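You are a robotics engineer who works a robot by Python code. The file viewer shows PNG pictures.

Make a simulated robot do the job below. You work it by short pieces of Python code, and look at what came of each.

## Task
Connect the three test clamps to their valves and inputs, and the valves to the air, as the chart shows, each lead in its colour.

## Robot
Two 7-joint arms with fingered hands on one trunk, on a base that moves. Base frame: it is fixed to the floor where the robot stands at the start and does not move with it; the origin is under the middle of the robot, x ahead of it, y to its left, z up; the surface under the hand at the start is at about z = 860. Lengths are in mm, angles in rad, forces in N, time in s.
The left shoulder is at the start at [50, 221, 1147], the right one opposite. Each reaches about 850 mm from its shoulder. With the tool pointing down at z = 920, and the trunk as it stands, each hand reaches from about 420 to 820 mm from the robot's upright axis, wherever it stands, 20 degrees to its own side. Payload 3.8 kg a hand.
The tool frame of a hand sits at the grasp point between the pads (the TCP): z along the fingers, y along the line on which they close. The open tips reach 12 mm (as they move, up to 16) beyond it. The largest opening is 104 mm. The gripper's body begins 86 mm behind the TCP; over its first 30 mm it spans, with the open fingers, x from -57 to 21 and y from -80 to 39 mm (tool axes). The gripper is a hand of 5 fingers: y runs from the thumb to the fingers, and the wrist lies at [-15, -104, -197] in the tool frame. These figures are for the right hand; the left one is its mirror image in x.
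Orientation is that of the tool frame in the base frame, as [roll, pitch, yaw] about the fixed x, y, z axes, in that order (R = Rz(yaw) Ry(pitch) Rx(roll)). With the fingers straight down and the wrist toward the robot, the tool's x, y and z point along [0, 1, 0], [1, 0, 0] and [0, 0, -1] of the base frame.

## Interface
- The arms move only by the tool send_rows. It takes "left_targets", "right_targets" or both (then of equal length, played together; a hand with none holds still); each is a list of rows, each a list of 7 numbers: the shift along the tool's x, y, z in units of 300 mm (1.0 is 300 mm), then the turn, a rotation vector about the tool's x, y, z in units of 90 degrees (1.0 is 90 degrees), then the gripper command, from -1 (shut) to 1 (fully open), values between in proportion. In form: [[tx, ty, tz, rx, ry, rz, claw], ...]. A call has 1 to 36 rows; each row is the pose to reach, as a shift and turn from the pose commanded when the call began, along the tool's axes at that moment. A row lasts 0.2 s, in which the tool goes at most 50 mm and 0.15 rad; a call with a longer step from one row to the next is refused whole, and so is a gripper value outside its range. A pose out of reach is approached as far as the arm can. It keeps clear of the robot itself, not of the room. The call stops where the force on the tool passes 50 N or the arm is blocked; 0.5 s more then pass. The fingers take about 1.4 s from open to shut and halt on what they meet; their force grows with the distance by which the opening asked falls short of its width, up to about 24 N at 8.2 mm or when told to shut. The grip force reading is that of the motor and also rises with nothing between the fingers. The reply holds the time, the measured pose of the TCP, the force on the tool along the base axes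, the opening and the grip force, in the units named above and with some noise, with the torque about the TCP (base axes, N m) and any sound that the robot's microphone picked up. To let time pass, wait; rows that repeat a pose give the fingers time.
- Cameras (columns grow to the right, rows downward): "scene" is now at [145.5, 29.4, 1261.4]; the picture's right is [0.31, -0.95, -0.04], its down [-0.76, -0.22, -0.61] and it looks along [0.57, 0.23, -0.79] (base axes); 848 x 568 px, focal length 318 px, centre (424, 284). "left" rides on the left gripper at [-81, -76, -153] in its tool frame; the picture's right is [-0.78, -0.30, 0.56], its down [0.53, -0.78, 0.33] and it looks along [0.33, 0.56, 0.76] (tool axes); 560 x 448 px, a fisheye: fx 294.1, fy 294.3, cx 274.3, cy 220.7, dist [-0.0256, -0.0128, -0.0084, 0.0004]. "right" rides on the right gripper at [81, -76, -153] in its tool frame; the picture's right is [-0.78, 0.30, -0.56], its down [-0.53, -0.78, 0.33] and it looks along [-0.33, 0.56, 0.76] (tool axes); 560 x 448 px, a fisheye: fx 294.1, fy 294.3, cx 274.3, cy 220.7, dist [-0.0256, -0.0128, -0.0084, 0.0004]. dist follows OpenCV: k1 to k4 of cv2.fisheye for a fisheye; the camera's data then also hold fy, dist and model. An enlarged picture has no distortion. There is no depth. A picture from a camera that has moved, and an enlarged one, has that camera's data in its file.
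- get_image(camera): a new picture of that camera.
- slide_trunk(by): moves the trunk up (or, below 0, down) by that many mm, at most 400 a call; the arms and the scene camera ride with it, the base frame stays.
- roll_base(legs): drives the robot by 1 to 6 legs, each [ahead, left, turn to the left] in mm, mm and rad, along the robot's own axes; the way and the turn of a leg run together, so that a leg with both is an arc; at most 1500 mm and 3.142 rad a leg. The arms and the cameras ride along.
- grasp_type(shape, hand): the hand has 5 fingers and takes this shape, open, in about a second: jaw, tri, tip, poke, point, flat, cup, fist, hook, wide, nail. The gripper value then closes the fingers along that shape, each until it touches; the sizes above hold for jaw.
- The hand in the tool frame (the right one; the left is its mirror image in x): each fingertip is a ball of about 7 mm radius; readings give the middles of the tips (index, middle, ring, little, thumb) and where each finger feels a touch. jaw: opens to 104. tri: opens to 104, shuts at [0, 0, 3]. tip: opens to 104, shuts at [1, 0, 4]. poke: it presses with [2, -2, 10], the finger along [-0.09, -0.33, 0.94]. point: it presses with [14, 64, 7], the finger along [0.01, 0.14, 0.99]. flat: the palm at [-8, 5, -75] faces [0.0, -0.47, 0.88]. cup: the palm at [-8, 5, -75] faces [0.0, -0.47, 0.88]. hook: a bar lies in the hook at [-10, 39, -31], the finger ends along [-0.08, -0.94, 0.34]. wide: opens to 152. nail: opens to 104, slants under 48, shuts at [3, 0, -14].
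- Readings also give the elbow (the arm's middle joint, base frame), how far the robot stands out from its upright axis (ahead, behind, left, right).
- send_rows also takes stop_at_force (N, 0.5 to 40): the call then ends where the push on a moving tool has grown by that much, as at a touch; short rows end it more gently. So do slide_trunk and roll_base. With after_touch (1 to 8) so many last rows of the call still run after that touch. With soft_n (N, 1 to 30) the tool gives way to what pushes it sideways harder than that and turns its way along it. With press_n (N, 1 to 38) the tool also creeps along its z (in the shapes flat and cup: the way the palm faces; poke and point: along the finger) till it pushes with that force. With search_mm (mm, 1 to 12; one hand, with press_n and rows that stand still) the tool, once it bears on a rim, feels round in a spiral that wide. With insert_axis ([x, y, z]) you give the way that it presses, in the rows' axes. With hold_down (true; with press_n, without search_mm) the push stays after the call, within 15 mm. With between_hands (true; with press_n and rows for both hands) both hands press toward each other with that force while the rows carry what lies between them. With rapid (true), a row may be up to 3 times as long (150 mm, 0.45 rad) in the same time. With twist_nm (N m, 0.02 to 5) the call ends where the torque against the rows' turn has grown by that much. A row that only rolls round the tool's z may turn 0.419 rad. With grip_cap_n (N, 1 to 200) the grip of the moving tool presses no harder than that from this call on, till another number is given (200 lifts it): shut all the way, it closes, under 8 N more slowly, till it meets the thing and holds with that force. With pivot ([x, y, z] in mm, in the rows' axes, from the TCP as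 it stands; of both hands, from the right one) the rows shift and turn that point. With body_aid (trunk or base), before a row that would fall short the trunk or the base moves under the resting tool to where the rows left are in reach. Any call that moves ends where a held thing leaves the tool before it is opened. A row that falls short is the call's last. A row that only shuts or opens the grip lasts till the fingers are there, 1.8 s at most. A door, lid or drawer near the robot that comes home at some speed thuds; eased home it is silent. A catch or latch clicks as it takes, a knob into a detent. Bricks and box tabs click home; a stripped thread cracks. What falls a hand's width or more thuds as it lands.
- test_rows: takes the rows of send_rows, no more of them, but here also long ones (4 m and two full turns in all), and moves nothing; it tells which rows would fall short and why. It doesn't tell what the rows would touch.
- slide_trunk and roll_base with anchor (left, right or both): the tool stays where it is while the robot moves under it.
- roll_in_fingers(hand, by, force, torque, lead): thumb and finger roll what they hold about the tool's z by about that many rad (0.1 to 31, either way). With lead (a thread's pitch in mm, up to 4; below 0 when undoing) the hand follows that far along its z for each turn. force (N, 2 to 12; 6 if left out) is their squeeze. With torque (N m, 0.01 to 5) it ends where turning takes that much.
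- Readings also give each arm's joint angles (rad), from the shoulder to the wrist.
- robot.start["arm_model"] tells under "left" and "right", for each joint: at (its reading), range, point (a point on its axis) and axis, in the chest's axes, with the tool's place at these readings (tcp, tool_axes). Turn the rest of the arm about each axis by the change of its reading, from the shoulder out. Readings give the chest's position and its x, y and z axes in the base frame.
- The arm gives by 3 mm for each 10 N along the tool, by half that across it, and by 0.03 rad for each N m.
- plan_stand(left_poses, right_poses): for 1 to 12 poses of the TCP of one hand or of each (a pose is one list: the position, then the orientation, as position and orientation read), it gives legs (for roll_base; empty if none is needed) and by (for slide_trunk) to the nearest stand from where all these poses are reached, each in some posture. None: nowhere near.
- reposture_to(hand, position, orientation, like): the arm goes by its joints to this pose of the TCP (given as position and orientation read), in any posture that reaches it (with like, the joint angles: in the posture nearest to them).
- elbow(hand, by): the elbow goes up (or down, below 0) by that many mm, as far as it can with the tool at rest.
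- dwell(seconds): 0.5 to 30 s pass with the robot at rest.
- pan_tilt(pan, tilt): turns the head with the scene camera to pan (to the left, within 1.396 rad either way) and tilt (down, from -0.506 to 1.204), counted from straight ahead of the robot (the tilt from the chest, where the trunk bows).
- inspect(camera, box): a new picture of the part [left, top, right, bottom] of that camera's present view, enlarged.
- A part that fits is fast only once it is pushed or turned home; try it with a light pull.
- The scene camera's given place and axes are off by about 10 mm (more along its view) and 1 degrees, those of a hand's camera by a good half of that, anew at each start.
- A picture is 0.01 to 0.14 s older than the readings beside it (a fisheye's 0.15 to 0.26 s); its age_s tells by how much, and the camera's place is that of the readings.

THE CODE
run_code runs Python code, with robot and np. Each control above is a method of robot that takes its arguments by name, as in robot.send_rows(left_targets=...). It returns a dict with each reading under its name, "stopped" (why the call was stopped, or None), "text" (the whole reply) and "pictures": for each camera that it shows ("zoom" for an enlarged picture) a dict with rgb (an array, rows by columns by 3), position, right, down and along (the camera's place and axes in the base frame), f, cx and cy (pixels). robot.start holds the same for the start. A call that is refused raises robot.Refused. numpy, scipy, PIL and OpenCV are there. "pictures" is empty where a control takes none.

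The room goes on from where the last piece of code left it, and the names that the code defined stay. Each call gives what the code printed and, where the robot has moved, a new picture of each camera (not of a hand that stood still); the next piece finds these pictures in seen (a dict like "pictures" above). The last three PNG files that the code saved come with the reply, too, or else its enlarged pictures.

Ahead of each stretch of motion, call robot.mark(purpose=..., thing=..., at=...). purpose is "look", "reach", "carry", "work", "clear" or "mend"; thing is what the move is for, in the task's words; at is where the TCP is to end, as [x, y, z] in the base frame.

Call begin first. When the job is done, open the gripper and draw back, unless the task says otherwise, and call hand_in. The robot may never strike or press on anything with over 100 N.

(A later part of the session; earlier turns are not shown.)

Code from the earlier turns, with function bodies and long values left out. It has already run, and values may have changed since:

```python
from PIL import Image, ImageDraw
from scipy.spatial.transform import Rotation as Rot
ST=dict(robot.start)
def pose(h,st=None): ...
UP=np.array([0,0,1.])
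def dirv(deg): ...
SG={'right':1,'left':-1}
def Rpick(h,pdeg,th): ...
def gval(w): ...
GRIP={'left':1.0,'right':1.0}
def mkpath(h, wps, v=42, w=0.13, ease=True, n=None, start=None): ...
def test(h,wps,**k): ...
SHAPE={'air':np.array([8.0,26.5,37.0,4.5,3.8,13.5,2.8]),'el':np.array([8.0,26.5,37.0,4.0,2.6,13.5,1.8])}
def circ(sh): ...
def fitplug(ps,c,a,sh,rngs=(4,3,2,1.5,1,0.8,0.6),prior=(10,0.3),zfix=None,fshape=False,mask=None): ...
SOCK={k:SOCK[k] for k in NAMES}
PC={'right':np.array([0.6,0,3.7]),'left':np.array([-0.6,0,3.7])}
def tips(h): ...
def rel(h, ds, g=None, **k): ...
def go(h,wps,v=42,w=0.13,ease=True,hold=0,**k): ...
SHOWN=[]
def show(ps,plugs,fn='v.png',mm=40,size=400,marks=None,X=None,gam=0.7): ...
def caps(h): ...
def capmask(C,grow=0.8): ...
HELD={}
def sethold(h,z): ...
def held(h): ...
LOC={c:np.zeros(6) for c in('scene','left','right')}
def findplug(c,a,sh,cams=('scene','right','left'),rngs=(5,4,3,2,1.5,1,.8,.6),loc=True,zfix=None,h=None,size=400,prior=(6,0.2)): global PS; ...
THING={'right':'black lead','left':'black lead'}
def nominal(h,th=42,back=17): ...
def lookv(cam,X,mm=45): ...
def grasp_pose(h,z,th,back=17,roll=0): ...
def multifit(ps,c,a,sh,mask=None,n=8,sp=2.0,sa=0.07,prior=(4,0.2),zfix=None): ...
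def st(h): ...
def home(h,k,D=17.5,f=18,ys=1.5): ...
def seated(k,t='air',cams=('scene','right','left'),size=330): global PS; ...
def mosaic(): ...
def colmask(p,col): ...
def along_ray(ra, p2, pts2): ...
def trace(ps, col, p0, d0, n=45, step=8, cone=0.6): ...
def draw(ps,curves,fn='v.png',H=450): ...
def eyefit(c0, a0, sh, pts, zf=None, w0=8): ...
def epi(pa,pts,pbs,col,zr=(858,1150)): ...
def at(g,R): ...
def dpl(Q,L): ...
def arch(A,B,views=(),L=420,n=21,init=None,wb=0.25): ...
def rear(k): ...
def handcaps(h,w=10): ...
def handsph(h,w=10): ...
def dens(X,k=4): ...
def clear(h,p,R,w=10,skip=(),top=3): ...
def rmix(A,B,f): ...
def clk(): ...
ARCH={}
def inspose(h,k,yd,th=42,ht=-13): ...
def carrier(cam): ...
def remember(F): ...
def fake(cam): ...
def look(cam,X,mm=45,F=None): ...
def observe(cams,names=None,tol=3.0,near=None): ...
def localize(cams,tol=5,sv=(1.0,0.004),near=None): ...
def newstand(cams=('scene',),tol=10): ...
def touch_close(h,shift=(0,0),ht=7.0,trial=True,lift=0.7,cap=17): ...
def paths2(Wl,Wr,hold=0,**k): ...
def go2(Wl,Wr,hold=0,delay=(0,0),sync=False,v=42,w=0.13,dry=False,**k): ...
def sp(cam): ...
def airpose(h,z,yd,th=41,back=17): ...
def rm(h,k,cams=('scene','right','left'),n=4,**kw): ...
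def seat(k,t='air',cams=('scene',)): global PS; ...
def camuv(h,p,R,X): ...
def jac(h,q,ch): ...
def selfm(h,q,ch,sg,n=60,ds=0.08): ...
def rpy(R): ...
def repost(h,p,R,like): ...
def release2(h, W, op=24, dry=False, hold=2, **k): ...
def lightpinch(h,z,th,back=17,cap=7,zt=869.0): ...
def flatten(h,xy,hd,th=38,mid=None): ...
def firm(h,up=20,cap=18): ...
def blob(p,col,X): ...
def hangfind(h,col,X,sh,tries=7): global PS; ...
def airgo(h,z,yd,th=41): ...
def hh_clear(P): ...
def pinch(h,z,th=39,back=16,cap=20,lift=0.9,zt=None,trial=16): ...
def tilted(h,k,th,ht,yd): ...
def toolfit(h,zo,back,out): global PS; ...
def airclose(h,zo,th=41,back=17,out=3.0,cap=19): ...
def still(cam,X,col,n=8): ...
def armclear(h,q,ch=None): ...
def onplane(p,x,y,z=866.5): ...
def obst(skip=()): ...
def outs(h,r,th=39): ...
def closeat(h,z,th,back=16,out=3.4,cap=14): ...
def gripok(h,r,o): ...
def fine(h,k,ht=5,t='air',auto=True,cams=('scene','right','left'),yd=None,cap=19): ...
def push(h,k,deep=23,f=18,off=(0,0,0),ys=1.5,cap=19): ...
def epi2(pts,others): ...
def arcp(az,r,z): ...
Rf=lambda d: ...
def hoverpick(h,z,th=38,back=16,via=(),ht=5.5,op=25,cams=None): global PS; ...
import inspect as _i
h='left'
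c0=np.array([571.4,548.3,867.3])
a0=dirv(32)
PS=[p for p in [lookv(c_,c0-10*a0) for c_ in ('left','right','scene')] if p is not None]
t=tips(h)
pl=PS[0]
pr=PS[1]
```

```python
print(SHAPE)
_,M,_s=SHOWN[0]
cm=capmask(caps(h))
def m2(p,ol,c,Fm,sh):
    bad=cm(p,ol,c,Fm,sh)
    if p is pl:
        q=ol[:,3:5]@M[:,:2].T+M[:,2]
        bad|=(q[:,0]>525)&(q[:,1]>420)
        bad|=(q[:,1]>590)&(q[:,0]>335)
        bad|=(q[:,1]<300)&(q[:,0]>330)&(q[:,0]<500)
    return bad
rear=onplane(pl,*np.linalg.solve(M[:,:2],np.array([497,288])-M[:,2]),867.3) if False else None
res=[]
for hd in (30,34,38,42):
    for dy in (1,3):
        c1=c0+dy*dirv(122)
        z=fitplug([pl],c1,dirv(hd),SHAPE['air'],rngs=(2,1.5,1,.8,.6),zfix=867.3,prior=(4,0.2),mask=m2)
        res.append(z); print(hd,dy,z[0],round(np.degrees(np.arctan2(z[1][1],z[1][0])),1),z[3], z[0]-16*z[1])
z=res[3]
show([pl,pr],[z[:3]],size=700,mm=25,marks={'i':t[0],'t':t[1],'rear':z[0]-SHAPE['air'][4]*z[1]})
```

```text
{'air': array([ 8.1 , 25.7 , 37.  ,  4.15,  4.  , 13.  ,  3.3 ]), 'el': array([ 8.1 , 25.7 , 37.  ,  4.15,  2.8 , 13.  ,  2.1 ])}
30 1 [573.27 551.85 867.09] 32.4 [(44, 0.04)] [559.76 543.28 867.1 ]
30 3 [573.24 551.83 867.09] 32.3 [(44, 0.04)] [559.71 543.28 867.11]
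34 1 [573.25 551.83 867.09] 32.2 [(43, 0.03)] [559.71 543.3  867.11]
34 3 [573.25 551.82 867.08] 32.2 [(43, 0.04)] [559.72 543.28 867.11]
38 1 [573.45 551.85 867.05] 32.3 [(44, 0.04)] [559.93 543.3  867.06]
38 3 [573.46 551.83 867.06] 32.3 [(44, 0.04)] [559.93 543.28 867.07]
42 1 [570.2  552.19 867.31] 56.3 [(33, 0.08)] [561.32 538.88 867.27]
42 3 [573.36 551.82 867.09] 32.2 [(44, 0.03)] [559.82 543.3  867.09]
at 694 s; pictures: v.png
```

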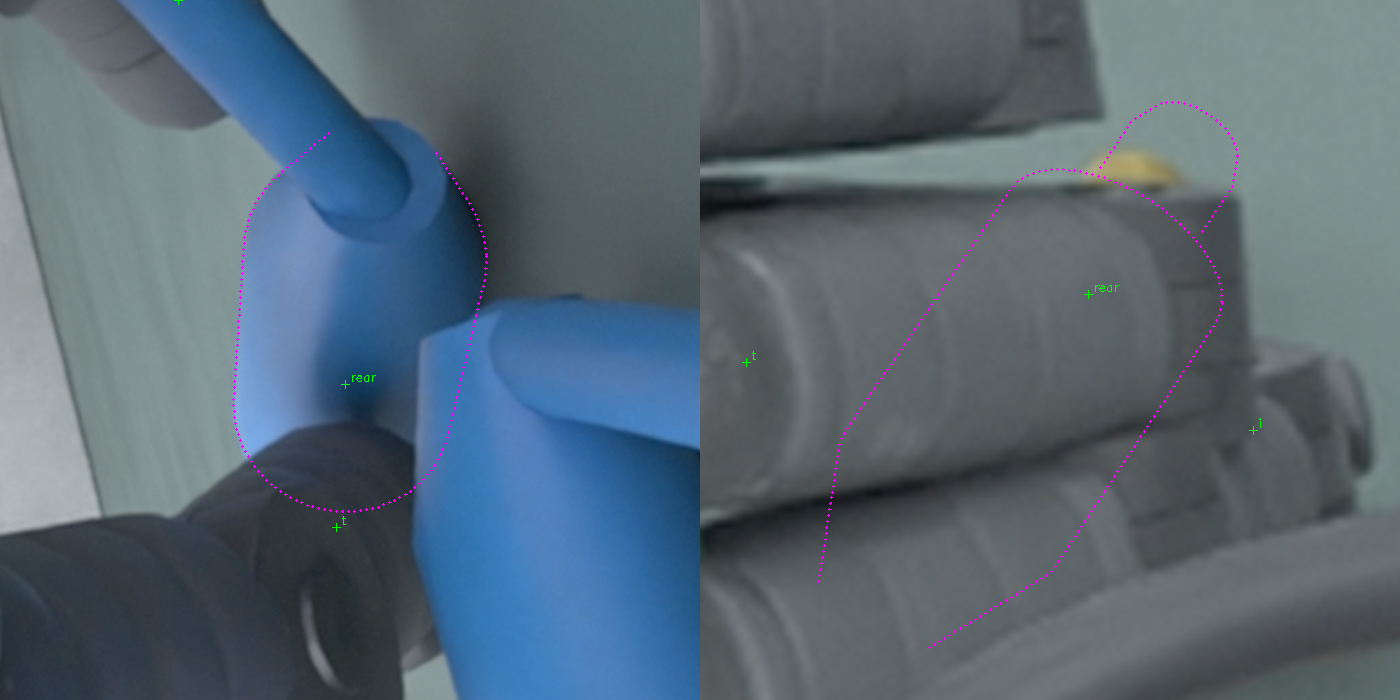

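```python
z=(np.array([569.8,551.2,867.3]),dirv(32.3),SHAPE['air'])
# carry path is planned and tested beforehand so the hold stays short
print(THING, SOCK['2A'])
hp,hR=inspose('left','2A',25,th=42,ht=12)
print(hp, clear('left',hp-[0,0,25],hR,skip=('2A',),top=5))
for yd in (10,15,20,25,30,35,40):
    p_,R_=inspose('left','2A',yd,th=44); print(yd,np.round(p_),clear('left',p_,R_,skip=('2A',),top=4))
p0,R0=pose('left')
W=[(p0+[-15,-25,70],R0,-1,40),(np.array([505,420,1090.]),rmix(R0,hR,0.5),-1,42),(np.array([500,290,1135.]),rmix(R0,hR,0.9),-1,42),(np.array([500,218,1110.]),hR,-1,35),(hp+[-6,-2,60],hR,-1,28),(hp,hR,-1,10)]
print(test('left',W)[:400])
print(np.degrees(Rot.from_matrix(hR@R0.T).as_rotvec()))
```

```text
{'right': 'blue lead', 'left': 'blue lead'} [521.93 219.49 924.18]
[520.69 222.14 968.53] {'O3-1B': ('p', -17), '2B': ('i', 11), '1B': ('i', 13), 'O1-2B': ('i', 16), 'nut1A': ('k', 20)}
10 [521. 222. 943.] {'O3-1B': ('k', -12), '2B': ('i', 5), 'O1-2B': ('i', 8), '1B': ('k', 10)}
15 [521. 222. 943.] {'O3-1B': ('p', -11), '2B': ('i', 7), 'O1-2B': ('i', 11), '1B': ('k', 14)}
20 [521. 222. 943.] {'O3-1B': ('p', -12), '2B': ('i', 9), '1B': ('i', 13), 'O1-2B': ('i', 14)}
25 [521. 222. 943.] {'O3-1B': ('p', -14), '2B': ('i', 11), '1B': ('i', 12), 'O1-2B': ('i', 17)}
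30 [520. 222. 943.] {'O3-1B': ('p', -14), '1B': ('i', 11), '2B': ('i', 13), 'O1-2B': ('w', 14)}
35 [520. 222. 943.] {'O3-1B': ('p', -18), 'O1-2B': ('w', 5), '1B': ('i', 12), '2B': ('i', 15)}
40 [520. 222. 943.] {'O3-1B': ('p', -14), 'O1-2B': ('w', -3), '1B': ('i', 13), 'O2-3B': ('c', 14)}
every row is in reach
left fingertips at the last pose, as now bent (base frame): [[539.0, 229.0, 965.0], [502.0, 257.0, 996.0], [491.0, 271.0, 992.0], [485.0, 282.0, 990.0], [503.0, 213.0, 965.0]]
[-96.44  28.6   62.68]
at 694 s; pictures: scene
```

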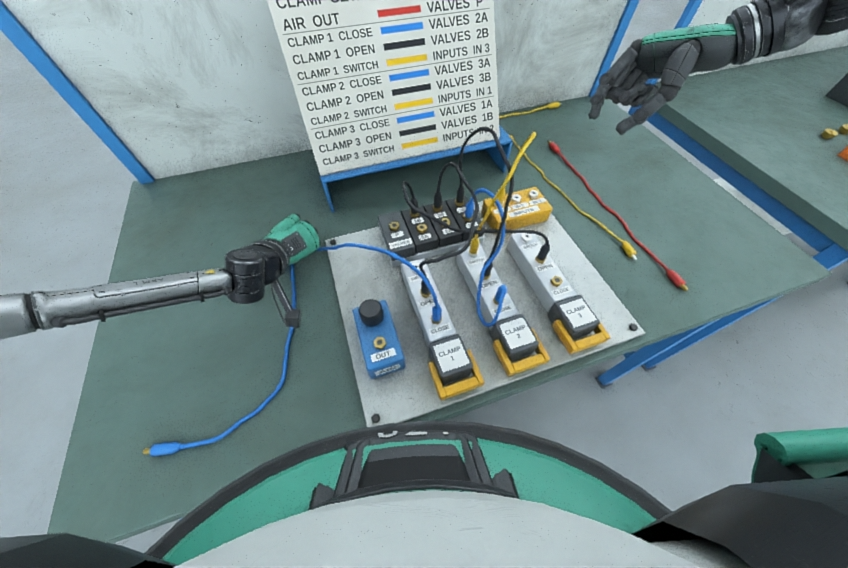

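```python
print(ARCH.keys() if hasattr(ARCH,'keys') else ARCH)
r=robot.get_image(camera='right'); Image.fromarray(np.asarray(r['pictures']['right']['rgb'])).resize((1120,896)).save('a.png')
r=robot.get_image(camera='scene'); Image.fromarray(np.asarray(r['pictures']['scene']['rgb'])).resize((1272,852)).save('b.png')
clk()
```

```text
dict_keys(['O3-1B', '3A-C2', 'O2-3B', 'O1-2B', 'S2-IN1'])
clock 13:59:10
at 694 s; pictures: a.png, b.png
```

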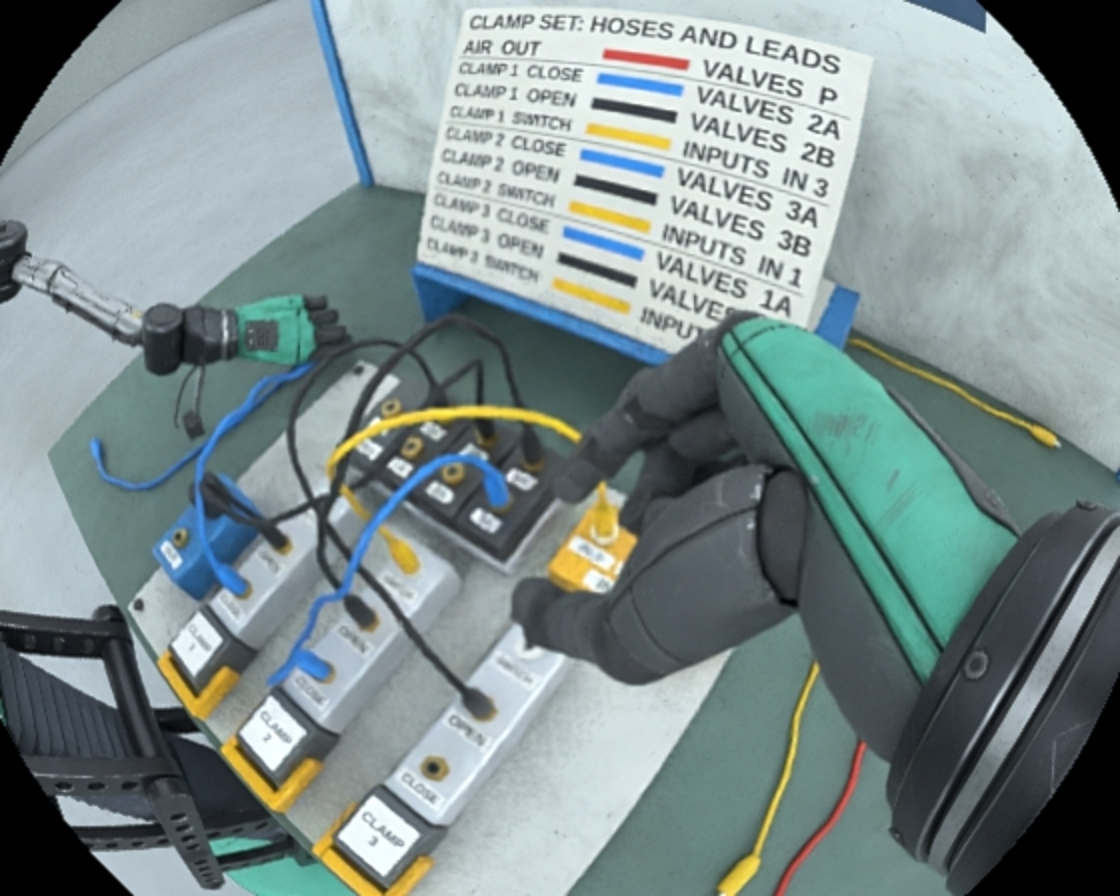

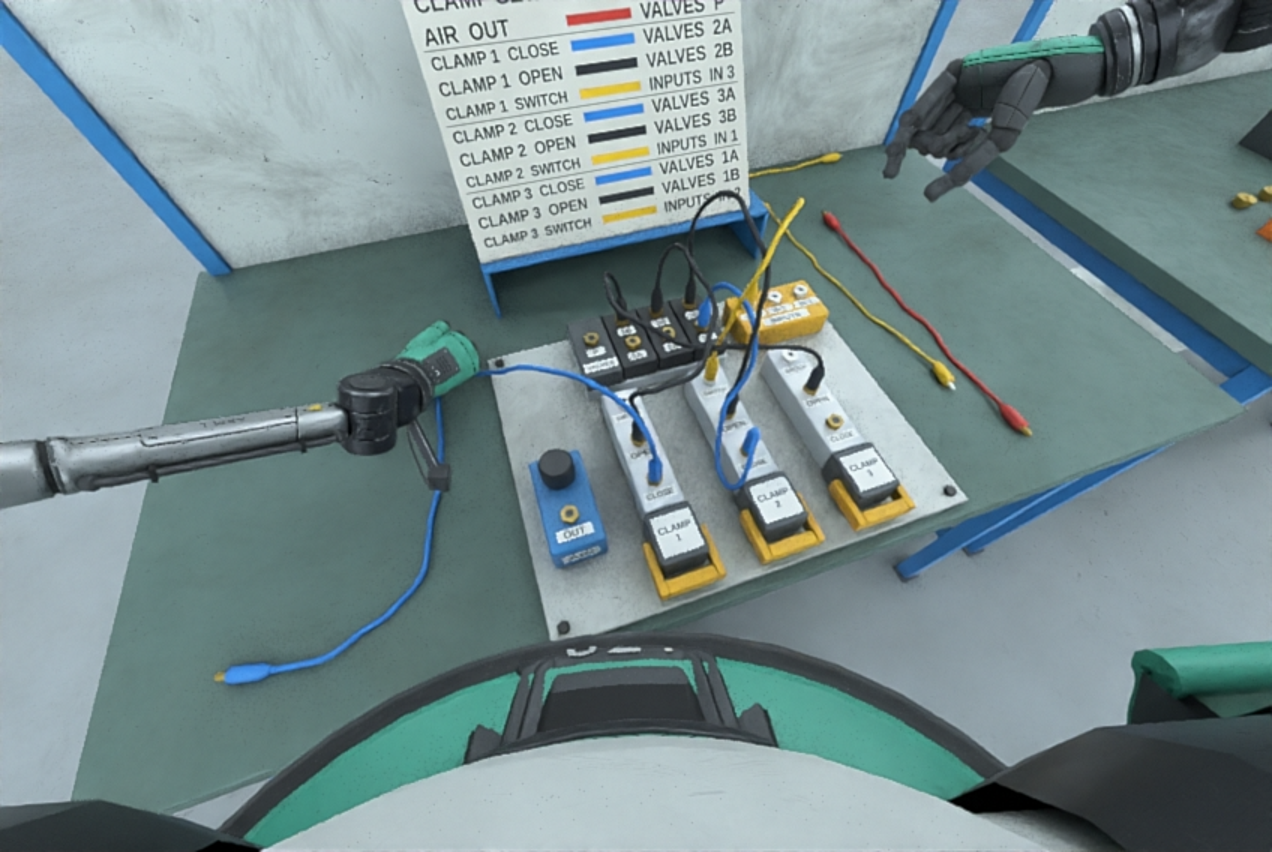

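```python
print(np.round(ARCH['O3-1B'][::2]).tolist()); print(np.round(ARCH['O1-2B'][::2]).tolist())
robot.mark(purpose='reach',thing='blue lead',at=[556,542,872])
r,o=closeat('left',z,38); ok=gripok('left',r,o); print('ok',ok)
```

```text
[[410.0, 56.0, 955.0], [421.0, 82.0, 984.0], [426.0, 122.0, 994.0], [429.0, 163.0, 1001.0], [431.0, 204.0, 1009.0], [445.0, 235.0, 1029.0], [468.0, 256.0, 1057.0], [487.0, 284.0, 1055.0], [494.0, 276.0, 1018.0], [508.0, 263.0, 982.0], [542.0, 264.0, 967.0]]
[[369.0, 283.0, 955.0], [385.0, 235.0, 1020.0], [470.0, 210.0, 1095.0], [560.0, 226.0, 1010.0]]
left t 695.1 p [553.3, 541.9, 870.7] F [0.3, -0.1, 0.6] w 26.4 g 0.1 q [1.05, 1.0, -1.73, 1.77, -0.28, -0.7, 0.67]
    {'stops so far': 1}
  tips [555.07 543.83 868.41] aim [556.28 542.65 868.38]
left t 697.0 p [553.4, 541.4, 870.7] F [0.4, 1.0, 1.3] w 14.5 g 6.2 q [1.05, 1.0, -1.73, 1.77, -0.28, -0.7, 0.67]
    {'left_touch': [[-1.9, 6.9, 3.8], None, None, None, [0.6, -10.4, 3.0]], 'stops so far': 1}
  tips [-1.3, 10.9, 3.7] [0.0, -14.8, 2.1]
  touch out [3.8, 1.4] g 6.2
left t 698.1 p [555.6, 542.0, 883.8] F [0.0, -1.0, 0.2] w 14.8 g 6.1 q [1.07, 1.02, -1.72, 1.81, -0.24, -0.71, 0.63]
    {'left_touch': [[-1.0, 6.0, 3.6], None, None, None, [0.4, -9.8, 3.2]], 'stops so far': 1}
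  tips [-1.3, 10.9, 3.7] [0.0, -14.8, 2.1]
  touch out [3.0, 1.7] g 6.1
ok False
at 698 s; pictures: scene, left
```

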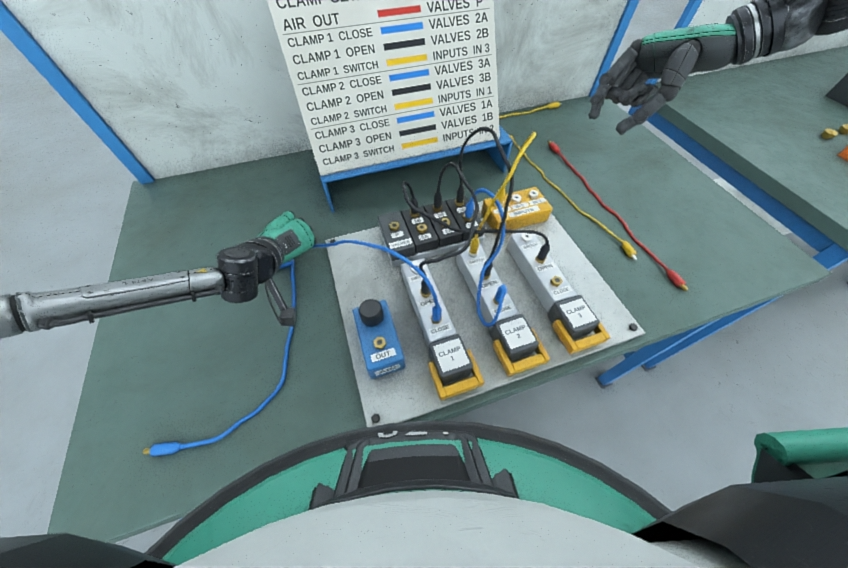

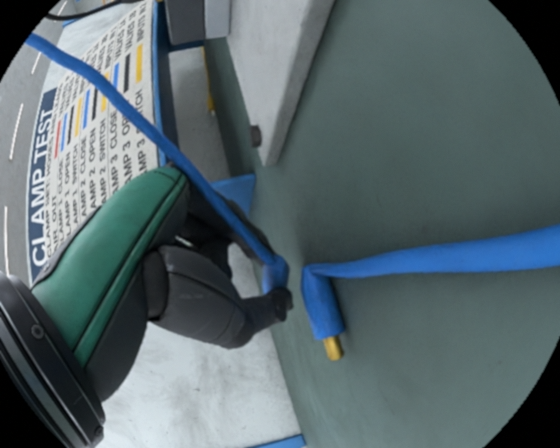

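```python
c_,a_=nominal('left',th=38,back=16); HELD['left']=(c_,a_,SHAPE['air'])
LOC['left']=np.zeros(6)
c,a,sh=held('left'); pl=lookv('left',c-10*a); t=tips('left')
z=multifit([pl],c,a,sh,mask=capmask(caps('left')),n=4)
print(z[0],z[1],z[3]); p,R=pose('left'); print(R.T@(z[0]-p),R.T@z[1],c_,a_)
show([pl],[z[:3]],size=800,mm=30,marks={'i':t[0],'t':t[1]}); print(ST['left_fingertips']); clk()
```

```text
scores [(41, 0.0), (41, 0.1), (41, 0.0), (41, 0.1)]
[572.58 554.46 880.25] [0.83 0.55 0.01] [(59, 0.03)]
[10.11 -1.47 18.76] [ 0.62 -0.02  0.78] [ 8.41 -1.95 16.12] [0.62 0.   0.79]
[[-1.3, 10.9, 3.7], [7.7, -2.5, -58.1], [25.2, -5.3, -64.4], [37.1, -5.6, -71.2], [0.0, -14.8, 2.1]]
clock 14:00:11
at 698 s; pictures: v.png
```

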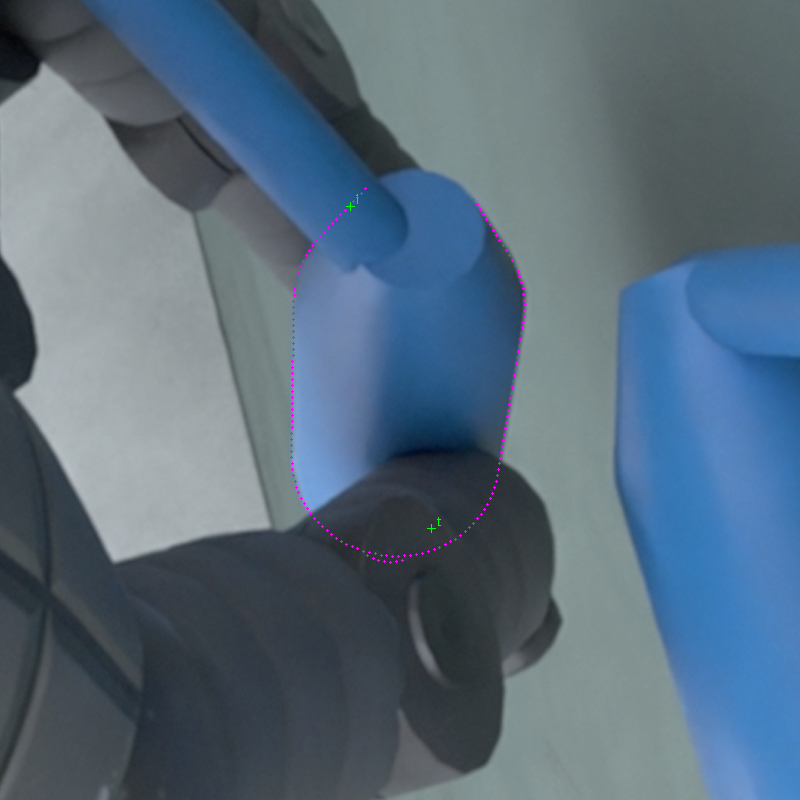

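```python
sethold('left',z)
r=rel('left',[[-1,-2,2],[-2,-5,5],[-3,-8,7],[-3,-8,7]],g=-1,grip_cap_n=13); st('left'); o=outs('left',r,38)
```

```text
left t 699.0 p [550.6, 534.0, 892.2] F [-0.1, 0.8, 0.4] w 13.8 g 5.7 q [1.08, 1.02, -1.72, 1.84, -0.21, -0.74, 0.61]
    {'left_touch': [[-0.9, 5.3, 4.0], None, None, None, [0.0, -10.7, 3.2]], 'stops so far': 1}
  tips [-1.4, 11.0, 4.2] [0.0, -14.8, 2.1]
  touch out [3.2, 2.0] g 5.7
at 699 s; pictures: scene, left
```

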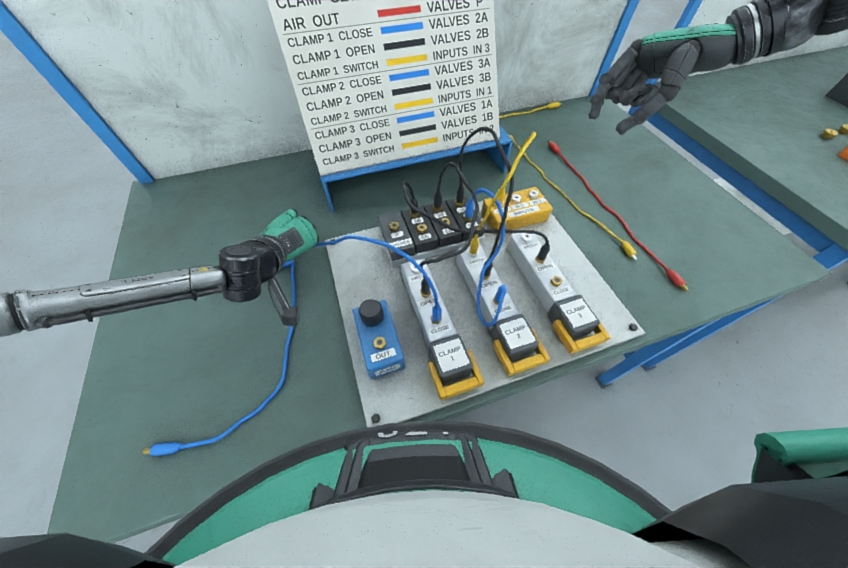

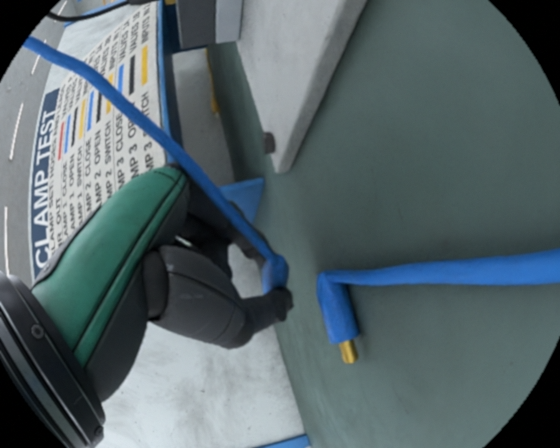

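```python
h='left'; c,a,sh=held(h); dz=867.3-(c-16*a)[2]; print(dz, c, a)
robot.mark(purpose='mend',thing='blue lead',at=(pose(h)[0]+[0,0,dz]).tolist())
r=rel(h,[[0,0,dz*0.5],[0,0,dz*0.85],[0,0,dz+0.3],[0,0,dz+0.3],[0,0,dz+0.3],[0,0,dz+0.3]],g=[-1,-1,-1,-1,gval(21),gval(21)]); st(h); print(tips(h).mean(0))
LOC['left']=np.zeros(6)
c,a,sh=held('left'); pl=lookv('left',c-10*a); t=tips('left')
z=multifit([pl],c,a,sh,mask=capmask(caps('left')),n=4,zfix=867.3)
print(z[0],z[1],z[3],'pinch',z[0]-16*z[1],'tips',t.mean(0))
show([pl],[z[:3]],size=700,mm=30,marks={'i':t[0],'t':t[1]})
```

```text
-21.13442364639866 [567.6  546.43 888.65] [0.83 0.55 0.01]
left t 701.5 p [550.2, 533.5, 871.7] F [0.0, 0.1, -0.3] w 20.3 g 0.0 q [1.03, 0.99, -1.72, 1.79, -0.27, -0.73, 0.66]
    {'stops so far': 1}
  tips [-0.2, 17.8, 3.4] [0.7, -19.4, 3.0]
[552.04 535.6  869.93]
scores [(49, 0.0), (49, 0.0), (49, 0.1), (49, 0.2)]
[566.87 546.1  867.4 ] [0.82 0.57 0.  ] [(75, 0.04)] pinch [553.7  537.01 867.33] tips [552.04 535.6  869.93]
at 701 s; pictures: scene, left, v.png
```

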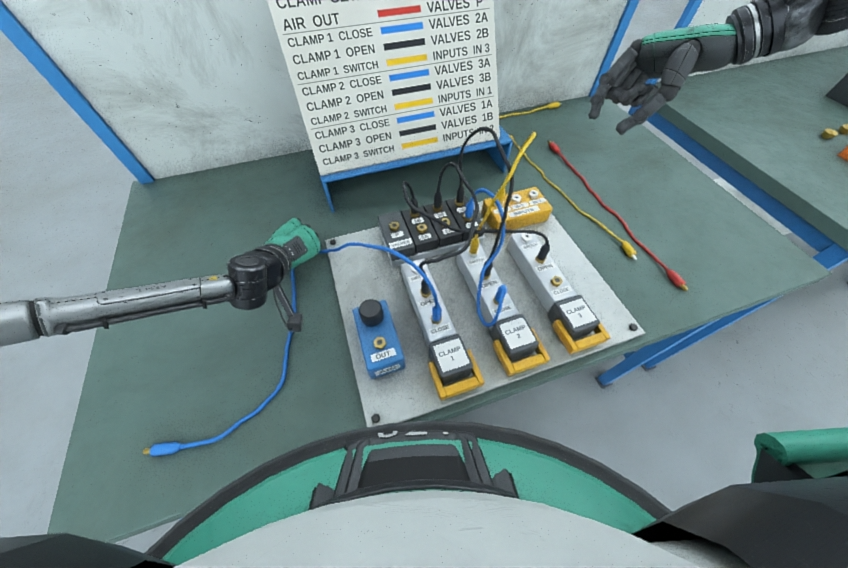

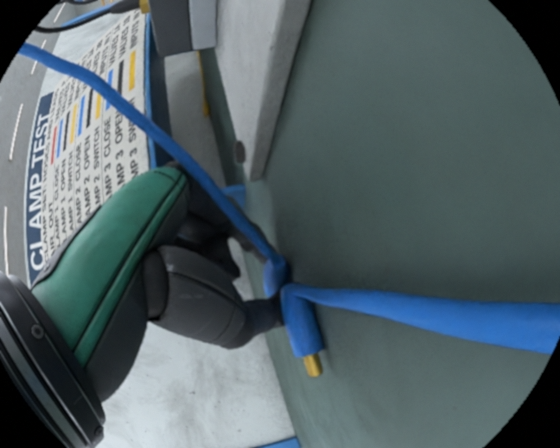

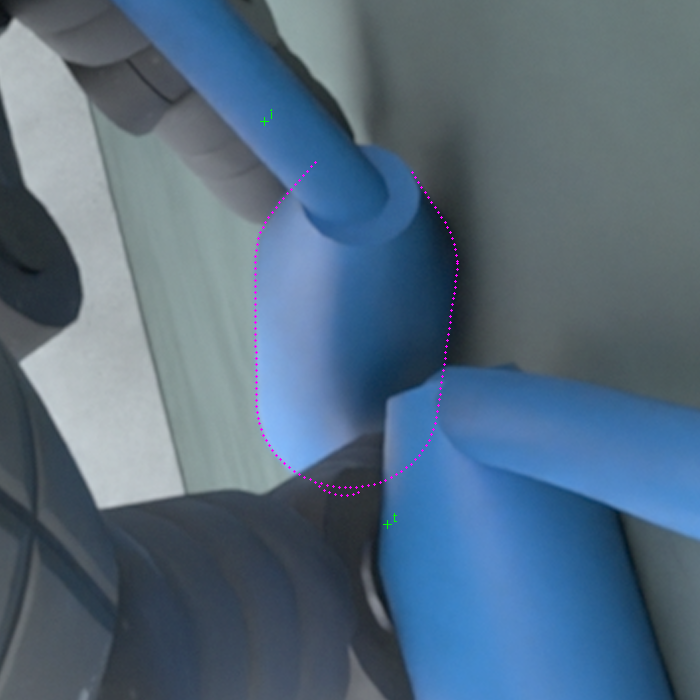

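```python
z=(z[0]-1.0*z[1],z[1],z[2])
r,o=closeat('left',z,38,out=3.0); ok=gripok('left',r,o); print('ok',ok)
```

```text
left t 702.3 p [551.5, 536.2, 869.8] F [1.6, -0.3, 1.7] w 20.2 g 0.1 q [1.06, 0.97, -1.75, 1.79, -0.26, -0.78, 0.68]
    {'left_touch': [[-3.2, 20.4, 12.7], None, None, None, [-2.8, -22.0, 11.3]], 'stops so far': 1}
  tips [553.71 538.46 867.84] aim [552.87 536.44 868.54]
left t 703.4 p [552.4, 535.5, 871.0] F [0.5, 0.0, 1.9] w 12.2 g 6.4 q [1.06, 0.97, -1.75, 1.79, -0.25, -0.78, 0.67]
    {'left_touch': [[-1.7, 8.3, 5.2], None, None, None, [-1.4, -9.1, 2.0]], 'stops so far': 1}
  tips [-0.6, 11.0, 3.9] [0.6, -13.8, 3.4]
  touch out [4.5, 2.3] g 6.4
left t 704.7 p [552.7, 534.9, 882.4] F [0.1, 0.9, -0.1] w 9.6 g 6.0 q [1.09, 0.99, -1.74, 1.82, -0.22, -0.79, 0.64]
    {'left_touch': [[-1.3, 5.6, 3.8], None, None, None, [-1.1, -8.4, 3.0]], 'stops so far': 1}
  tips [-0.6, 11.0, 3.9] [0.2, -15.3, 3.6]
  touch out [3.4, 2.7] g 6.0
ok False
at 705 s; pictures: scene, left
```

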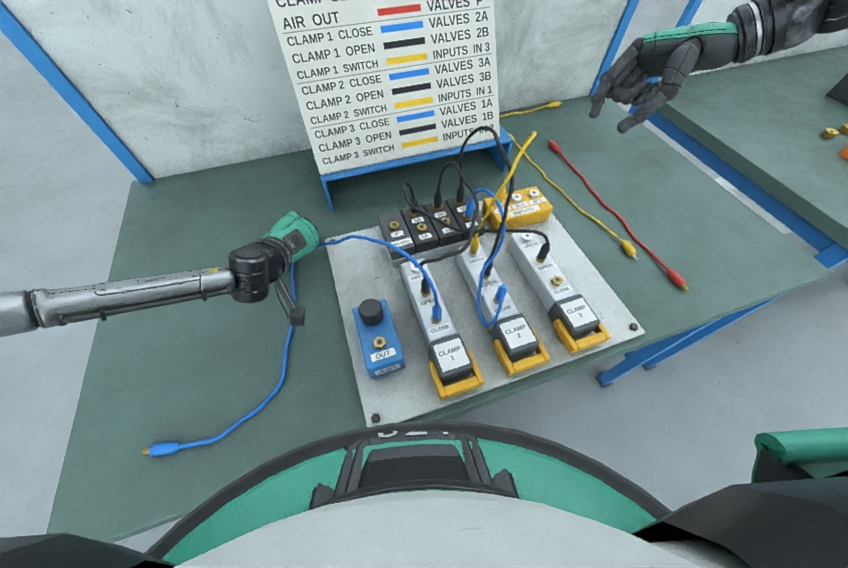

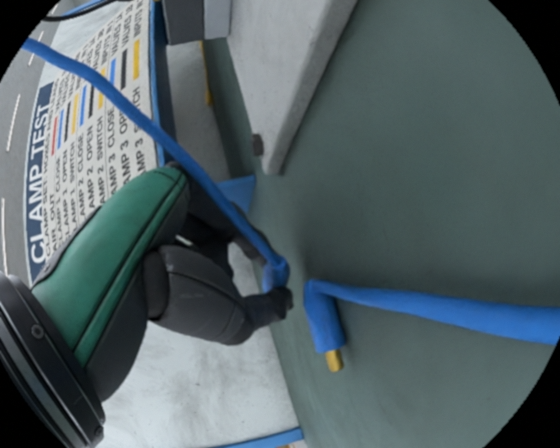

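```python
h='left'; HELD[h]=nominal(h,38,17)+(SHAPE['air'],)
hp,hR=inspose('left','2A',25,th=42,ht=14)
p0,R0=pose('left')
W=[(p0+[-18,-30,65],rmix(R0,hR,0.08),-1,36),(np.array([505,410,1060.]),rmix(R0,hR,0.55),-1,42),(np.array([497,290,1120.]),rmix(R0,hR,0.92),-1,40),(np.array([499,228,1100.]),hR,-1,28)]
tx=test(h,W); print(tx[:100])
if tx.startswith('every'):
    robot.mark(purpose='carry',thing='blue lead to VALVES 2A',at=hp.tolist())
    r=go(h,W); st(h); outs(h,r,40)
```

```text
every row is in reach
left fingertips at the last pose, as now bent (base frame): [[511.0, 229.0, 10
left t 706.2 p [530.1, 490.7, 969.4] F [-0.2, -0.1, -0.5] w 0.0 g 3.7 q [1.18, 1.04, -1.62, 2.07, 0.1, -0.98, 0.7]
   STOPPED: stopped in row 6 (left hand): the held thing left the tool; the commanded pose is now the measured one {'stops so far': 1}
  err [  31.1  262.7 -130.6] [ 81.27 -21.87 -50.58]
  tips [-0.4, 5.6, 4.4] [0.2, -8.9, 3.5]
  touch out None g 3.7
at 706 s; pictures: scene, left
```

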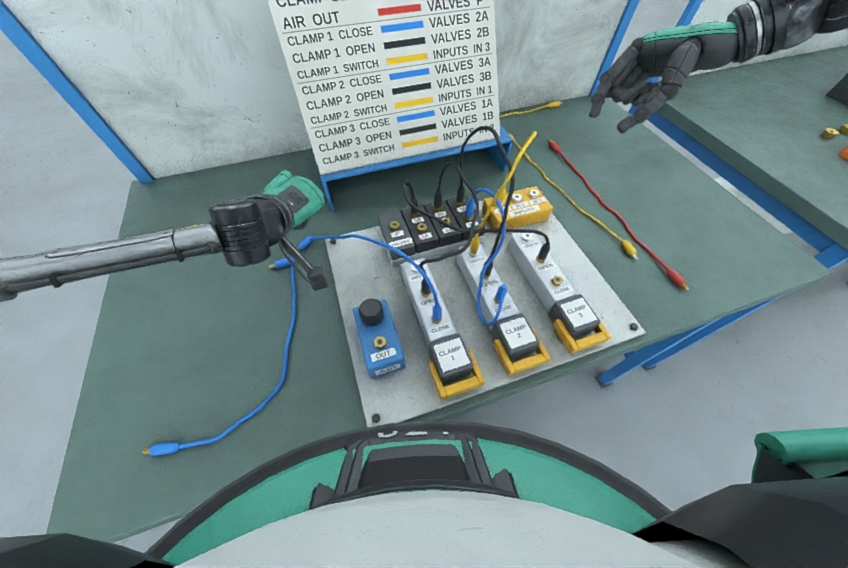

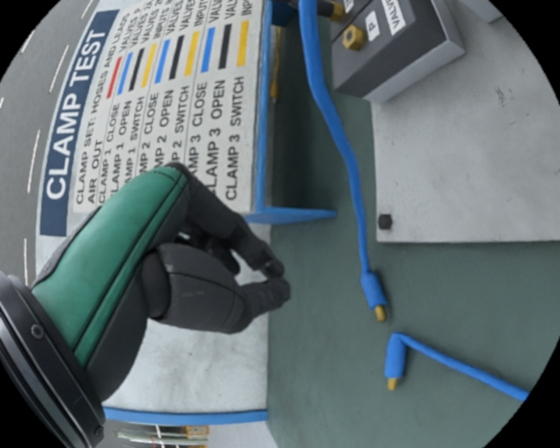

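```python
print(PC)
p=sp('left'); clk()
```

```text
{'right': array([0.6, 0. , 3.7]), 'left': array([-0.6,  0. ,  3.7])}
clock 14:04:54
at 706 s; pictures: none, as the robot has not moved
```

```python
pl=sp('left'); ps=sp('scene'); LOC['left']=np.zeros(6)
f1=onplane(pl,378,304,867.3); r1=onplane(pl,367,271,867.3); f2=onplane(pl,393,376,867.3); r2=onplane(pl,399,335,867.3)
print(f1,r1,f2,r2)
a1=(f1-r1)/np.linalg.norm(f1-r1); a2=(f2-r2)/np.linalg.norm(f2-r2)
PS=[lookv('left',(f1+f2)/2,mm=75),lookv('scene',(f1+f2)/2,mm=60),lookv('right',(f1+f2)/2,mm=60)]
zB2=multifit(PS,f1,a1,SHAPE['air'],n=4,zfix=867.3,prior=(6,0.25)); zB3=multifit(PS,f2,a2,SHAPE['air'],n=4,zfix=867.3,prior=(6,0.25))
for z in (zB2,zB3): print(z[0],round(np.degrees(np.arctan2(z[1][1],z[1][0])),1),z[3])
show(PS,[zB2[:3],zB3[:3]],X=(f1+f2)/2-[0,15,0],size=520,mm=80); clk()
```

```text
[548.39 526.15 867.3 ] [571.99 503.55 867.3 ] [507.92 575.41 867.3 ] [514.48 539.74 867.3 ]
scores [(135, 0.0), (133, 3.4), (126, 0.9), (98, 3.0)]
scores [(125, 0.0), (118, 0.3), (106, 1.0), (66, 2.6)]
[546.44 526.9  867.99] 130.9 [(128, 0.11), (153, 0.19), (89, 0.23)]
[504.55 570.   870.67] 102.4 [(172, 0.01), (98, 0.34), (83, 0.17)]
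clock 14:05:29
at 707 s; pictures: v.png
```

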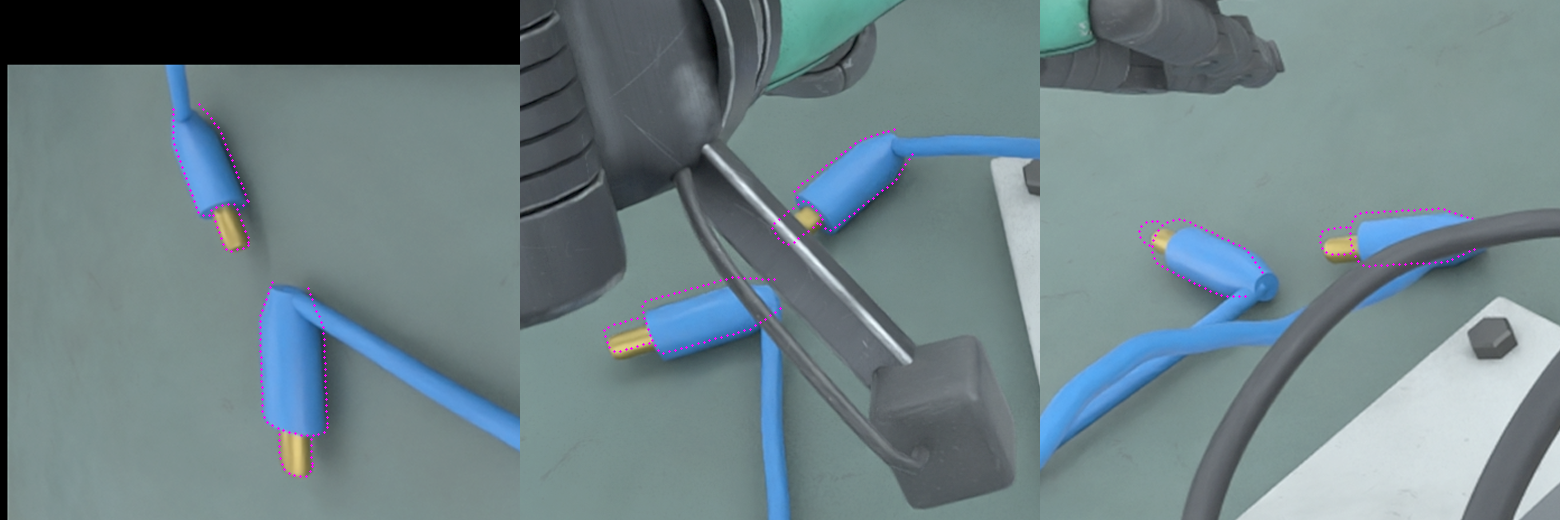

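```python
h='left'; GRIP[h]=-1
zz=(np.array([547.3,526.6,867.3]),dirv(132),SHAPE['air'])
for th in (60,70,80):
    tg,Rg,g=grasp_pose(h,zz,th,16); 
    W=[(tg+[0,0,50],Rg,gval(26),28),(tg+[0,0,8],Rg,gval(26),10)]
    print(th,np.round(tg),'cam',np.round(tg+Rg@np.array([88*SG[h],-91,-162])),clear(h,tg,Rg),np.degrees(Rot.from_matrix(Rg@pose(h)[1].T).magnitude()).round())
    R1=Rpick(h,40,34); t1=np.array([570,535,867.5])-R1@PC[h]
    W+=[(0.5*(tg+t1),Rpick(h,85,th-5),-1,12),(t1,R1,-1,12)]
    print(test(h,W)[:300])
print(np.round(t1+R1@np.array([88*SG[h],-91,-162])))
for q in [(327,237),(375,427),(333,241)]: print(onplane(ps,*q,872))
for hd in (132,115,100,85,70,55,40):
    for th in (70,55,45):
        R_=Rpick(h,hd,th); print(hd,th,np.round(np.array([565,525,870])+R_@np.array([88*SG[h],-91,-162])),end=' | ')
    print()
```

```text
60 [559. 514. 871.] cam [596. 336. 967.] {'1B': ('c', 44), 'O3-1B': ('c', 47), 'nut1B': ('c', 57)} 86.0
every row is in reach
left fingertips at the last pose, as now bent (base frame): [[571.0, 532.0, 866.0], [538.0, 513.0, 905.0], [538.0, 517.0, 923.0], [538.0, 518.0, 935.0], [566.0, 539.0, 869.0]]
70 [558. 514. 871.] cam [583. 351. 993.] {'1B': ('c', 60), 'O3-1B': ('c', 60), 'nutP': ('c', 70)} 87.0
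every row is in reach
left fingertips at the last pose, as now bent (base frame): [[571.0, 532.0, 866.0], [538.0, 513.0, 905.0], [538.0, 517.0, 923.0], [538.0, 518.0, 935.0], [566.0, 539.0, 869.0]]
80 [558. 515. 871.] cam [ 567.  368. 1015.] {'O3-1B': ('c', 83), '1B': ('c', 83), 'nutP': ('c', 87)} 88.0
every row is in reach
left fingertips at the last pose, as now bent (base frame): [[571.0, 532.0, 866.0], [538.0, 513.0, 905.0], [538.0, 517.0, 923.0], [538.0, 518.0, 935.0], [566.0, 539.0, 869.0]]
[369. 485. 888.]
[561.15 467.17 872.  ]
[169.2  389.34 872.  ]
[547.89 454.36 872.  ]
132 70 [590. 361. 992.] | 132 55 [608. 341. 952.] | 132 45 [616. 333. 922.] | 
115 70 [541. 361. 992.] | 115 55 [552. 337. 952.] | 115 45 [557. 326. 922.] | 
100 70 [499. 373. 992.] | 100 55 [504. 347. 952.] | 100 45 [506. 335. 922.] | 
85 70 [462. 395. 992.] | 85 55 [460. 369. 952.] | 85 45 [459. 357. 922.] | 
70 70 [432. 426. 992.] | 70 55 [423. 401. 952.] | 70 45 [419. 390. 922.] | 
55 70 [411. 464. 992.] | 55 55 [396. 442. 952.] | 55 45 [389. 432. 922.] | 
40 70 [401. 506. 992.] | 40 55 [380. 489. 952.] | 40 45 [371. 481. 922.] |
at 707 s; pictures: scene
```

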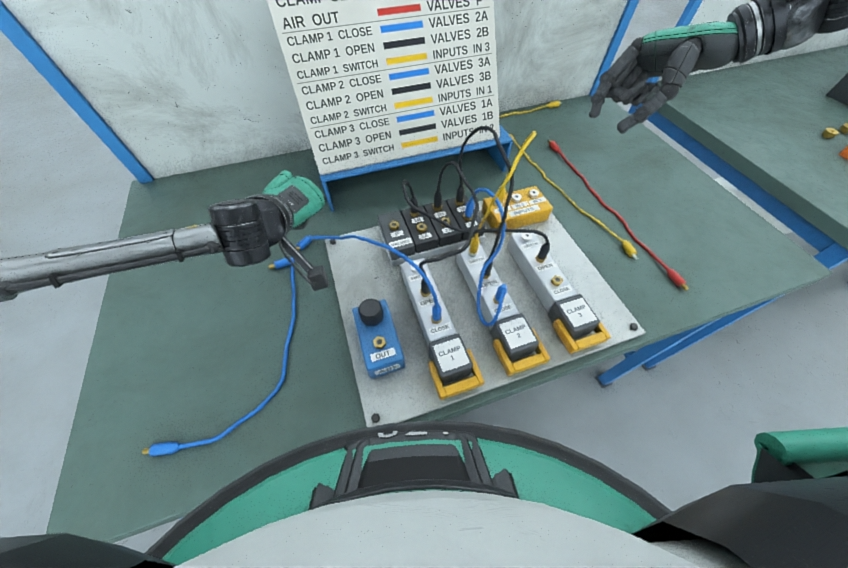

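```python
pl=sp('left'); ps=sp('scene')
vs=[(315,238),(335,237),(352,235),(375,241),(395,252),(412,266),(425,281),(434,295)]
vl=[(365,265),(360,220),(354,175),(343,143),(325,105),(314,75),(310,35),(308,2)]
X=arch([571,499,867],[315,273,955],views=[(ps,vs),(pl,vl)],L=400,n=20,wb=0.15,init=np.linspace([571,499,867],[315,273,955],21)+UP*70*np.sin(np.linspace(0,np.pi,21))[:,None])
print(np.round(X).tolist())
```

```text
[[571.0, 499.0, 867.0], [557.0, 494.0, 881.0], [543.0, 488.0, 894.0], [530.0, 477.0, 905.0], [519.0, 465.0, 915.0], [509.0, 451.0, 926.0], [498.0, 438.0, 936.0], [487.0, 426.0, 948.0], [476.0, 415.0, 961.0], [466.0, 406.0, 975.0], [453.0, 394.0, 986.0], [441.0, 380.0, 993.0], [429.0, 365.0, 998.0], [416.0, 350.0, 1001.0], [403.0, 335.0, 1000.0], [389.0, 321.0, 998.0], [375.0, 307.0, 993.0], [360.0, 295.0, 986.0], [345.0, 285.0, 978.0], [330.0, 277.0, 968.0], [315.0, 273.0, 955.0]]
at 707 s; pictures: none, as the robot has not moved
```

```python
h='left'; tg,Rg,g=grasp_pose(h,zz,80,16); p0,R0=pose(h)
W=[(np.array([548,510,960.]),rmix(R0,Rpick(h,45,82),0.9),gval(26),30),(tg+[0,0,50],Rpick(h,110,84),gval(26),28),(tg+[0,0,20],Rg,gval(26),16),(tg+[0,0,8],Rg,gval(26),8)]
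P=mkpath(h,W); print(len(P)); 
cx=np.array([p+R@np.array([-92,-80,-158]) for p,R,_ in P]); print([int(np.linalg.norm(X-c,axis=1).min()) for c in cx])
tx=test(h,W); print(tx[:80])
if tx.startswith('every'):
    robot.mark(purpose='mend',thing='blue lead',at=tg.tolist())
    r=go(h,W,hold=2,grip_cap_n=200); LOC[h]=np.zeros(6)
    z=findplug(zz[0],zz[1],zz[2],cams=('left',),h=h,loc=False,size=500,zfix=867.3); print(tips(h).mean(0),z[0]-16*z[1])
```

```text
19
[110, 119, 129, 142, 140, 127, 114, 103, 96, 92, 92, 96, 103, 109, 115, 124, 127, 125, 123]
every row is in reach
left fingertips at the last pose, as now bent (base frame)
left t 711.0 p [557.4, 513.1, 879.1] F [-0.4, 0.0, -0.9] w 23.8 g 0.0 q [1.17, 0.56, -1.53, 1.38, 0.62, -1.57, 1.7]
    {'stops so far': 1}
  err [-0.64 -1.57  0.05] [ 0.01  0.2  -0.42]
face [546.51 529.22 863.88] axis [-0.74  0.68  0.  ] deg 137.5 [(147, 0.05)]
[556.27 513.6  875.65] [558.31 518.41 863.81]
at 711 s; pictures: scene, left, v.png
```

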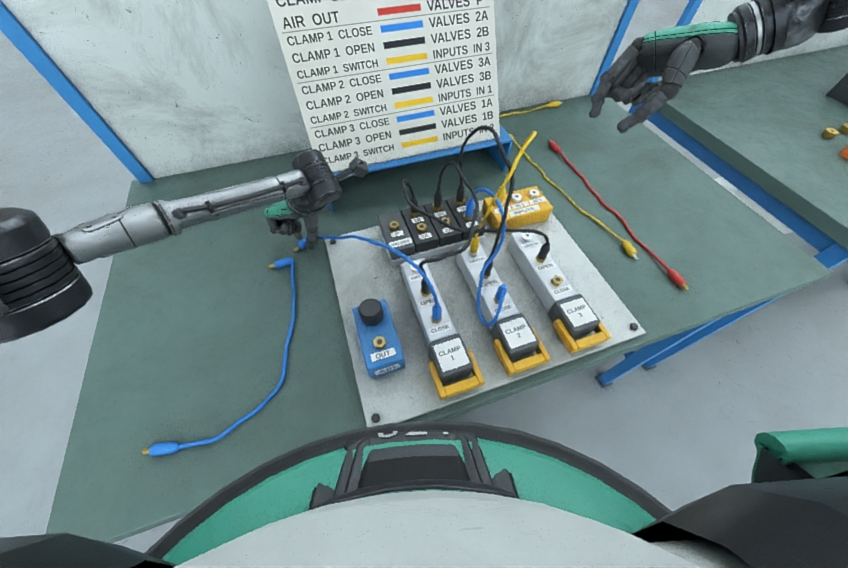

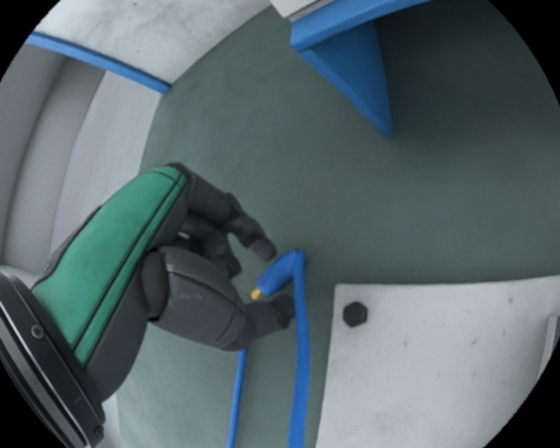

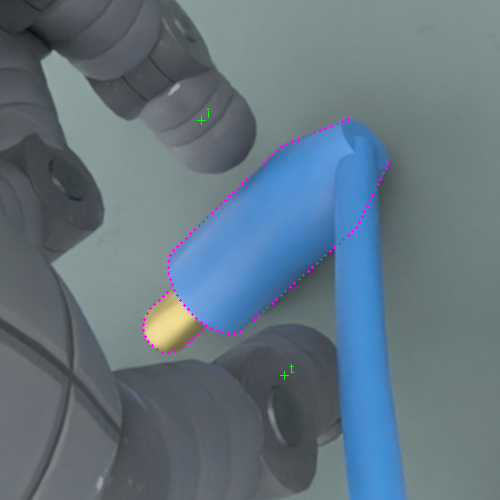

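```python
h='left'; z=(np.array([547.0,526.6,867.3]),dirv(135.5),SHAPE['air'])
robot.mark(purpose='mend',thing='blue lead',at=[558,515,872])
r=lightpinch(h,z,80,back=15.5,cap=5,zt=869.6); outs(h,r,80)
if r.get(h+'_touch') and r[h+'_touch'][0] and r[h+'_touch'][4]:
    p,R=pose(h); t=tips(h).mean(0); tl=R.T@(t-p); print(t)
    Wd=[([563,520,t[2]+0.6],95,85),([569,526,t[2]+0.6],50,80),([572,530,t[2]],30,60),([573,531,t[2]-1.0],27,34.5)]
    W=[(np.array(g_)-Rpick(h,a,b)@tl,Rpick(h,a,b),-1,12) for g_,a,b in Wd]
    P=mkpath(h,W,w=0.12); print(len(P),[int(np.linalg.norm(X-(p_+R_@np.array([-92,-80,-158])),axis=1).min()) for p_,R_,_ in P]); print(test(h,W,w=0.12)[:80])
```

```text
left t 712.7 p [559.7, 516.0, 872.2] F [0.4, -0.3, 0.8] w 24.8 g 0.0 q [1.16, 0.53, -1.52, 1.32, 0.62, -1.58, 1.74]
   STOPPED: stopped in row 6 (left hand): the force on the tool changed by as much as was asked; the commanded pose now lies on the row's line, as far along as the tool got {'left_touch': [[-3.2, 22.1, 13.2], None, None, None, [-3.1, -23.9, 12.5]], 'stops so far': 1}
  tips [558.9  516.23 869.13] aim [558.06 515.74 867.3 ]
left t 713.8 p [558.6, 515.9, 872.2] F [0.2, -0.9, 1.2] w 8.1 g 5.5 q [1.16, 0.53, -1.52, 1.33, 0.62, -1.58, 1.74]
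    {'left_touch': [[-1.0, 8.0, 7.0], None, None, None, [0.1, -9.3, 3.6]], 'stops so far': 1}
  tips [-0.4, 12.4, 5.2] [0.6, -15.2, 3.2]
  touch out [7.1, 3.5] g 5.5
[557.05 515.47 868.08]
22 [120, 107, 93, 79, 67, 58, 51, 47, 49, 56, 66, 79, 92, 98, 107, 117, 128, 135, 141, 149, 155, 157]
every row is in reach
left fingertips at the last pose, as now bent (base frame)
at 714 s; pictures: scene, left
```

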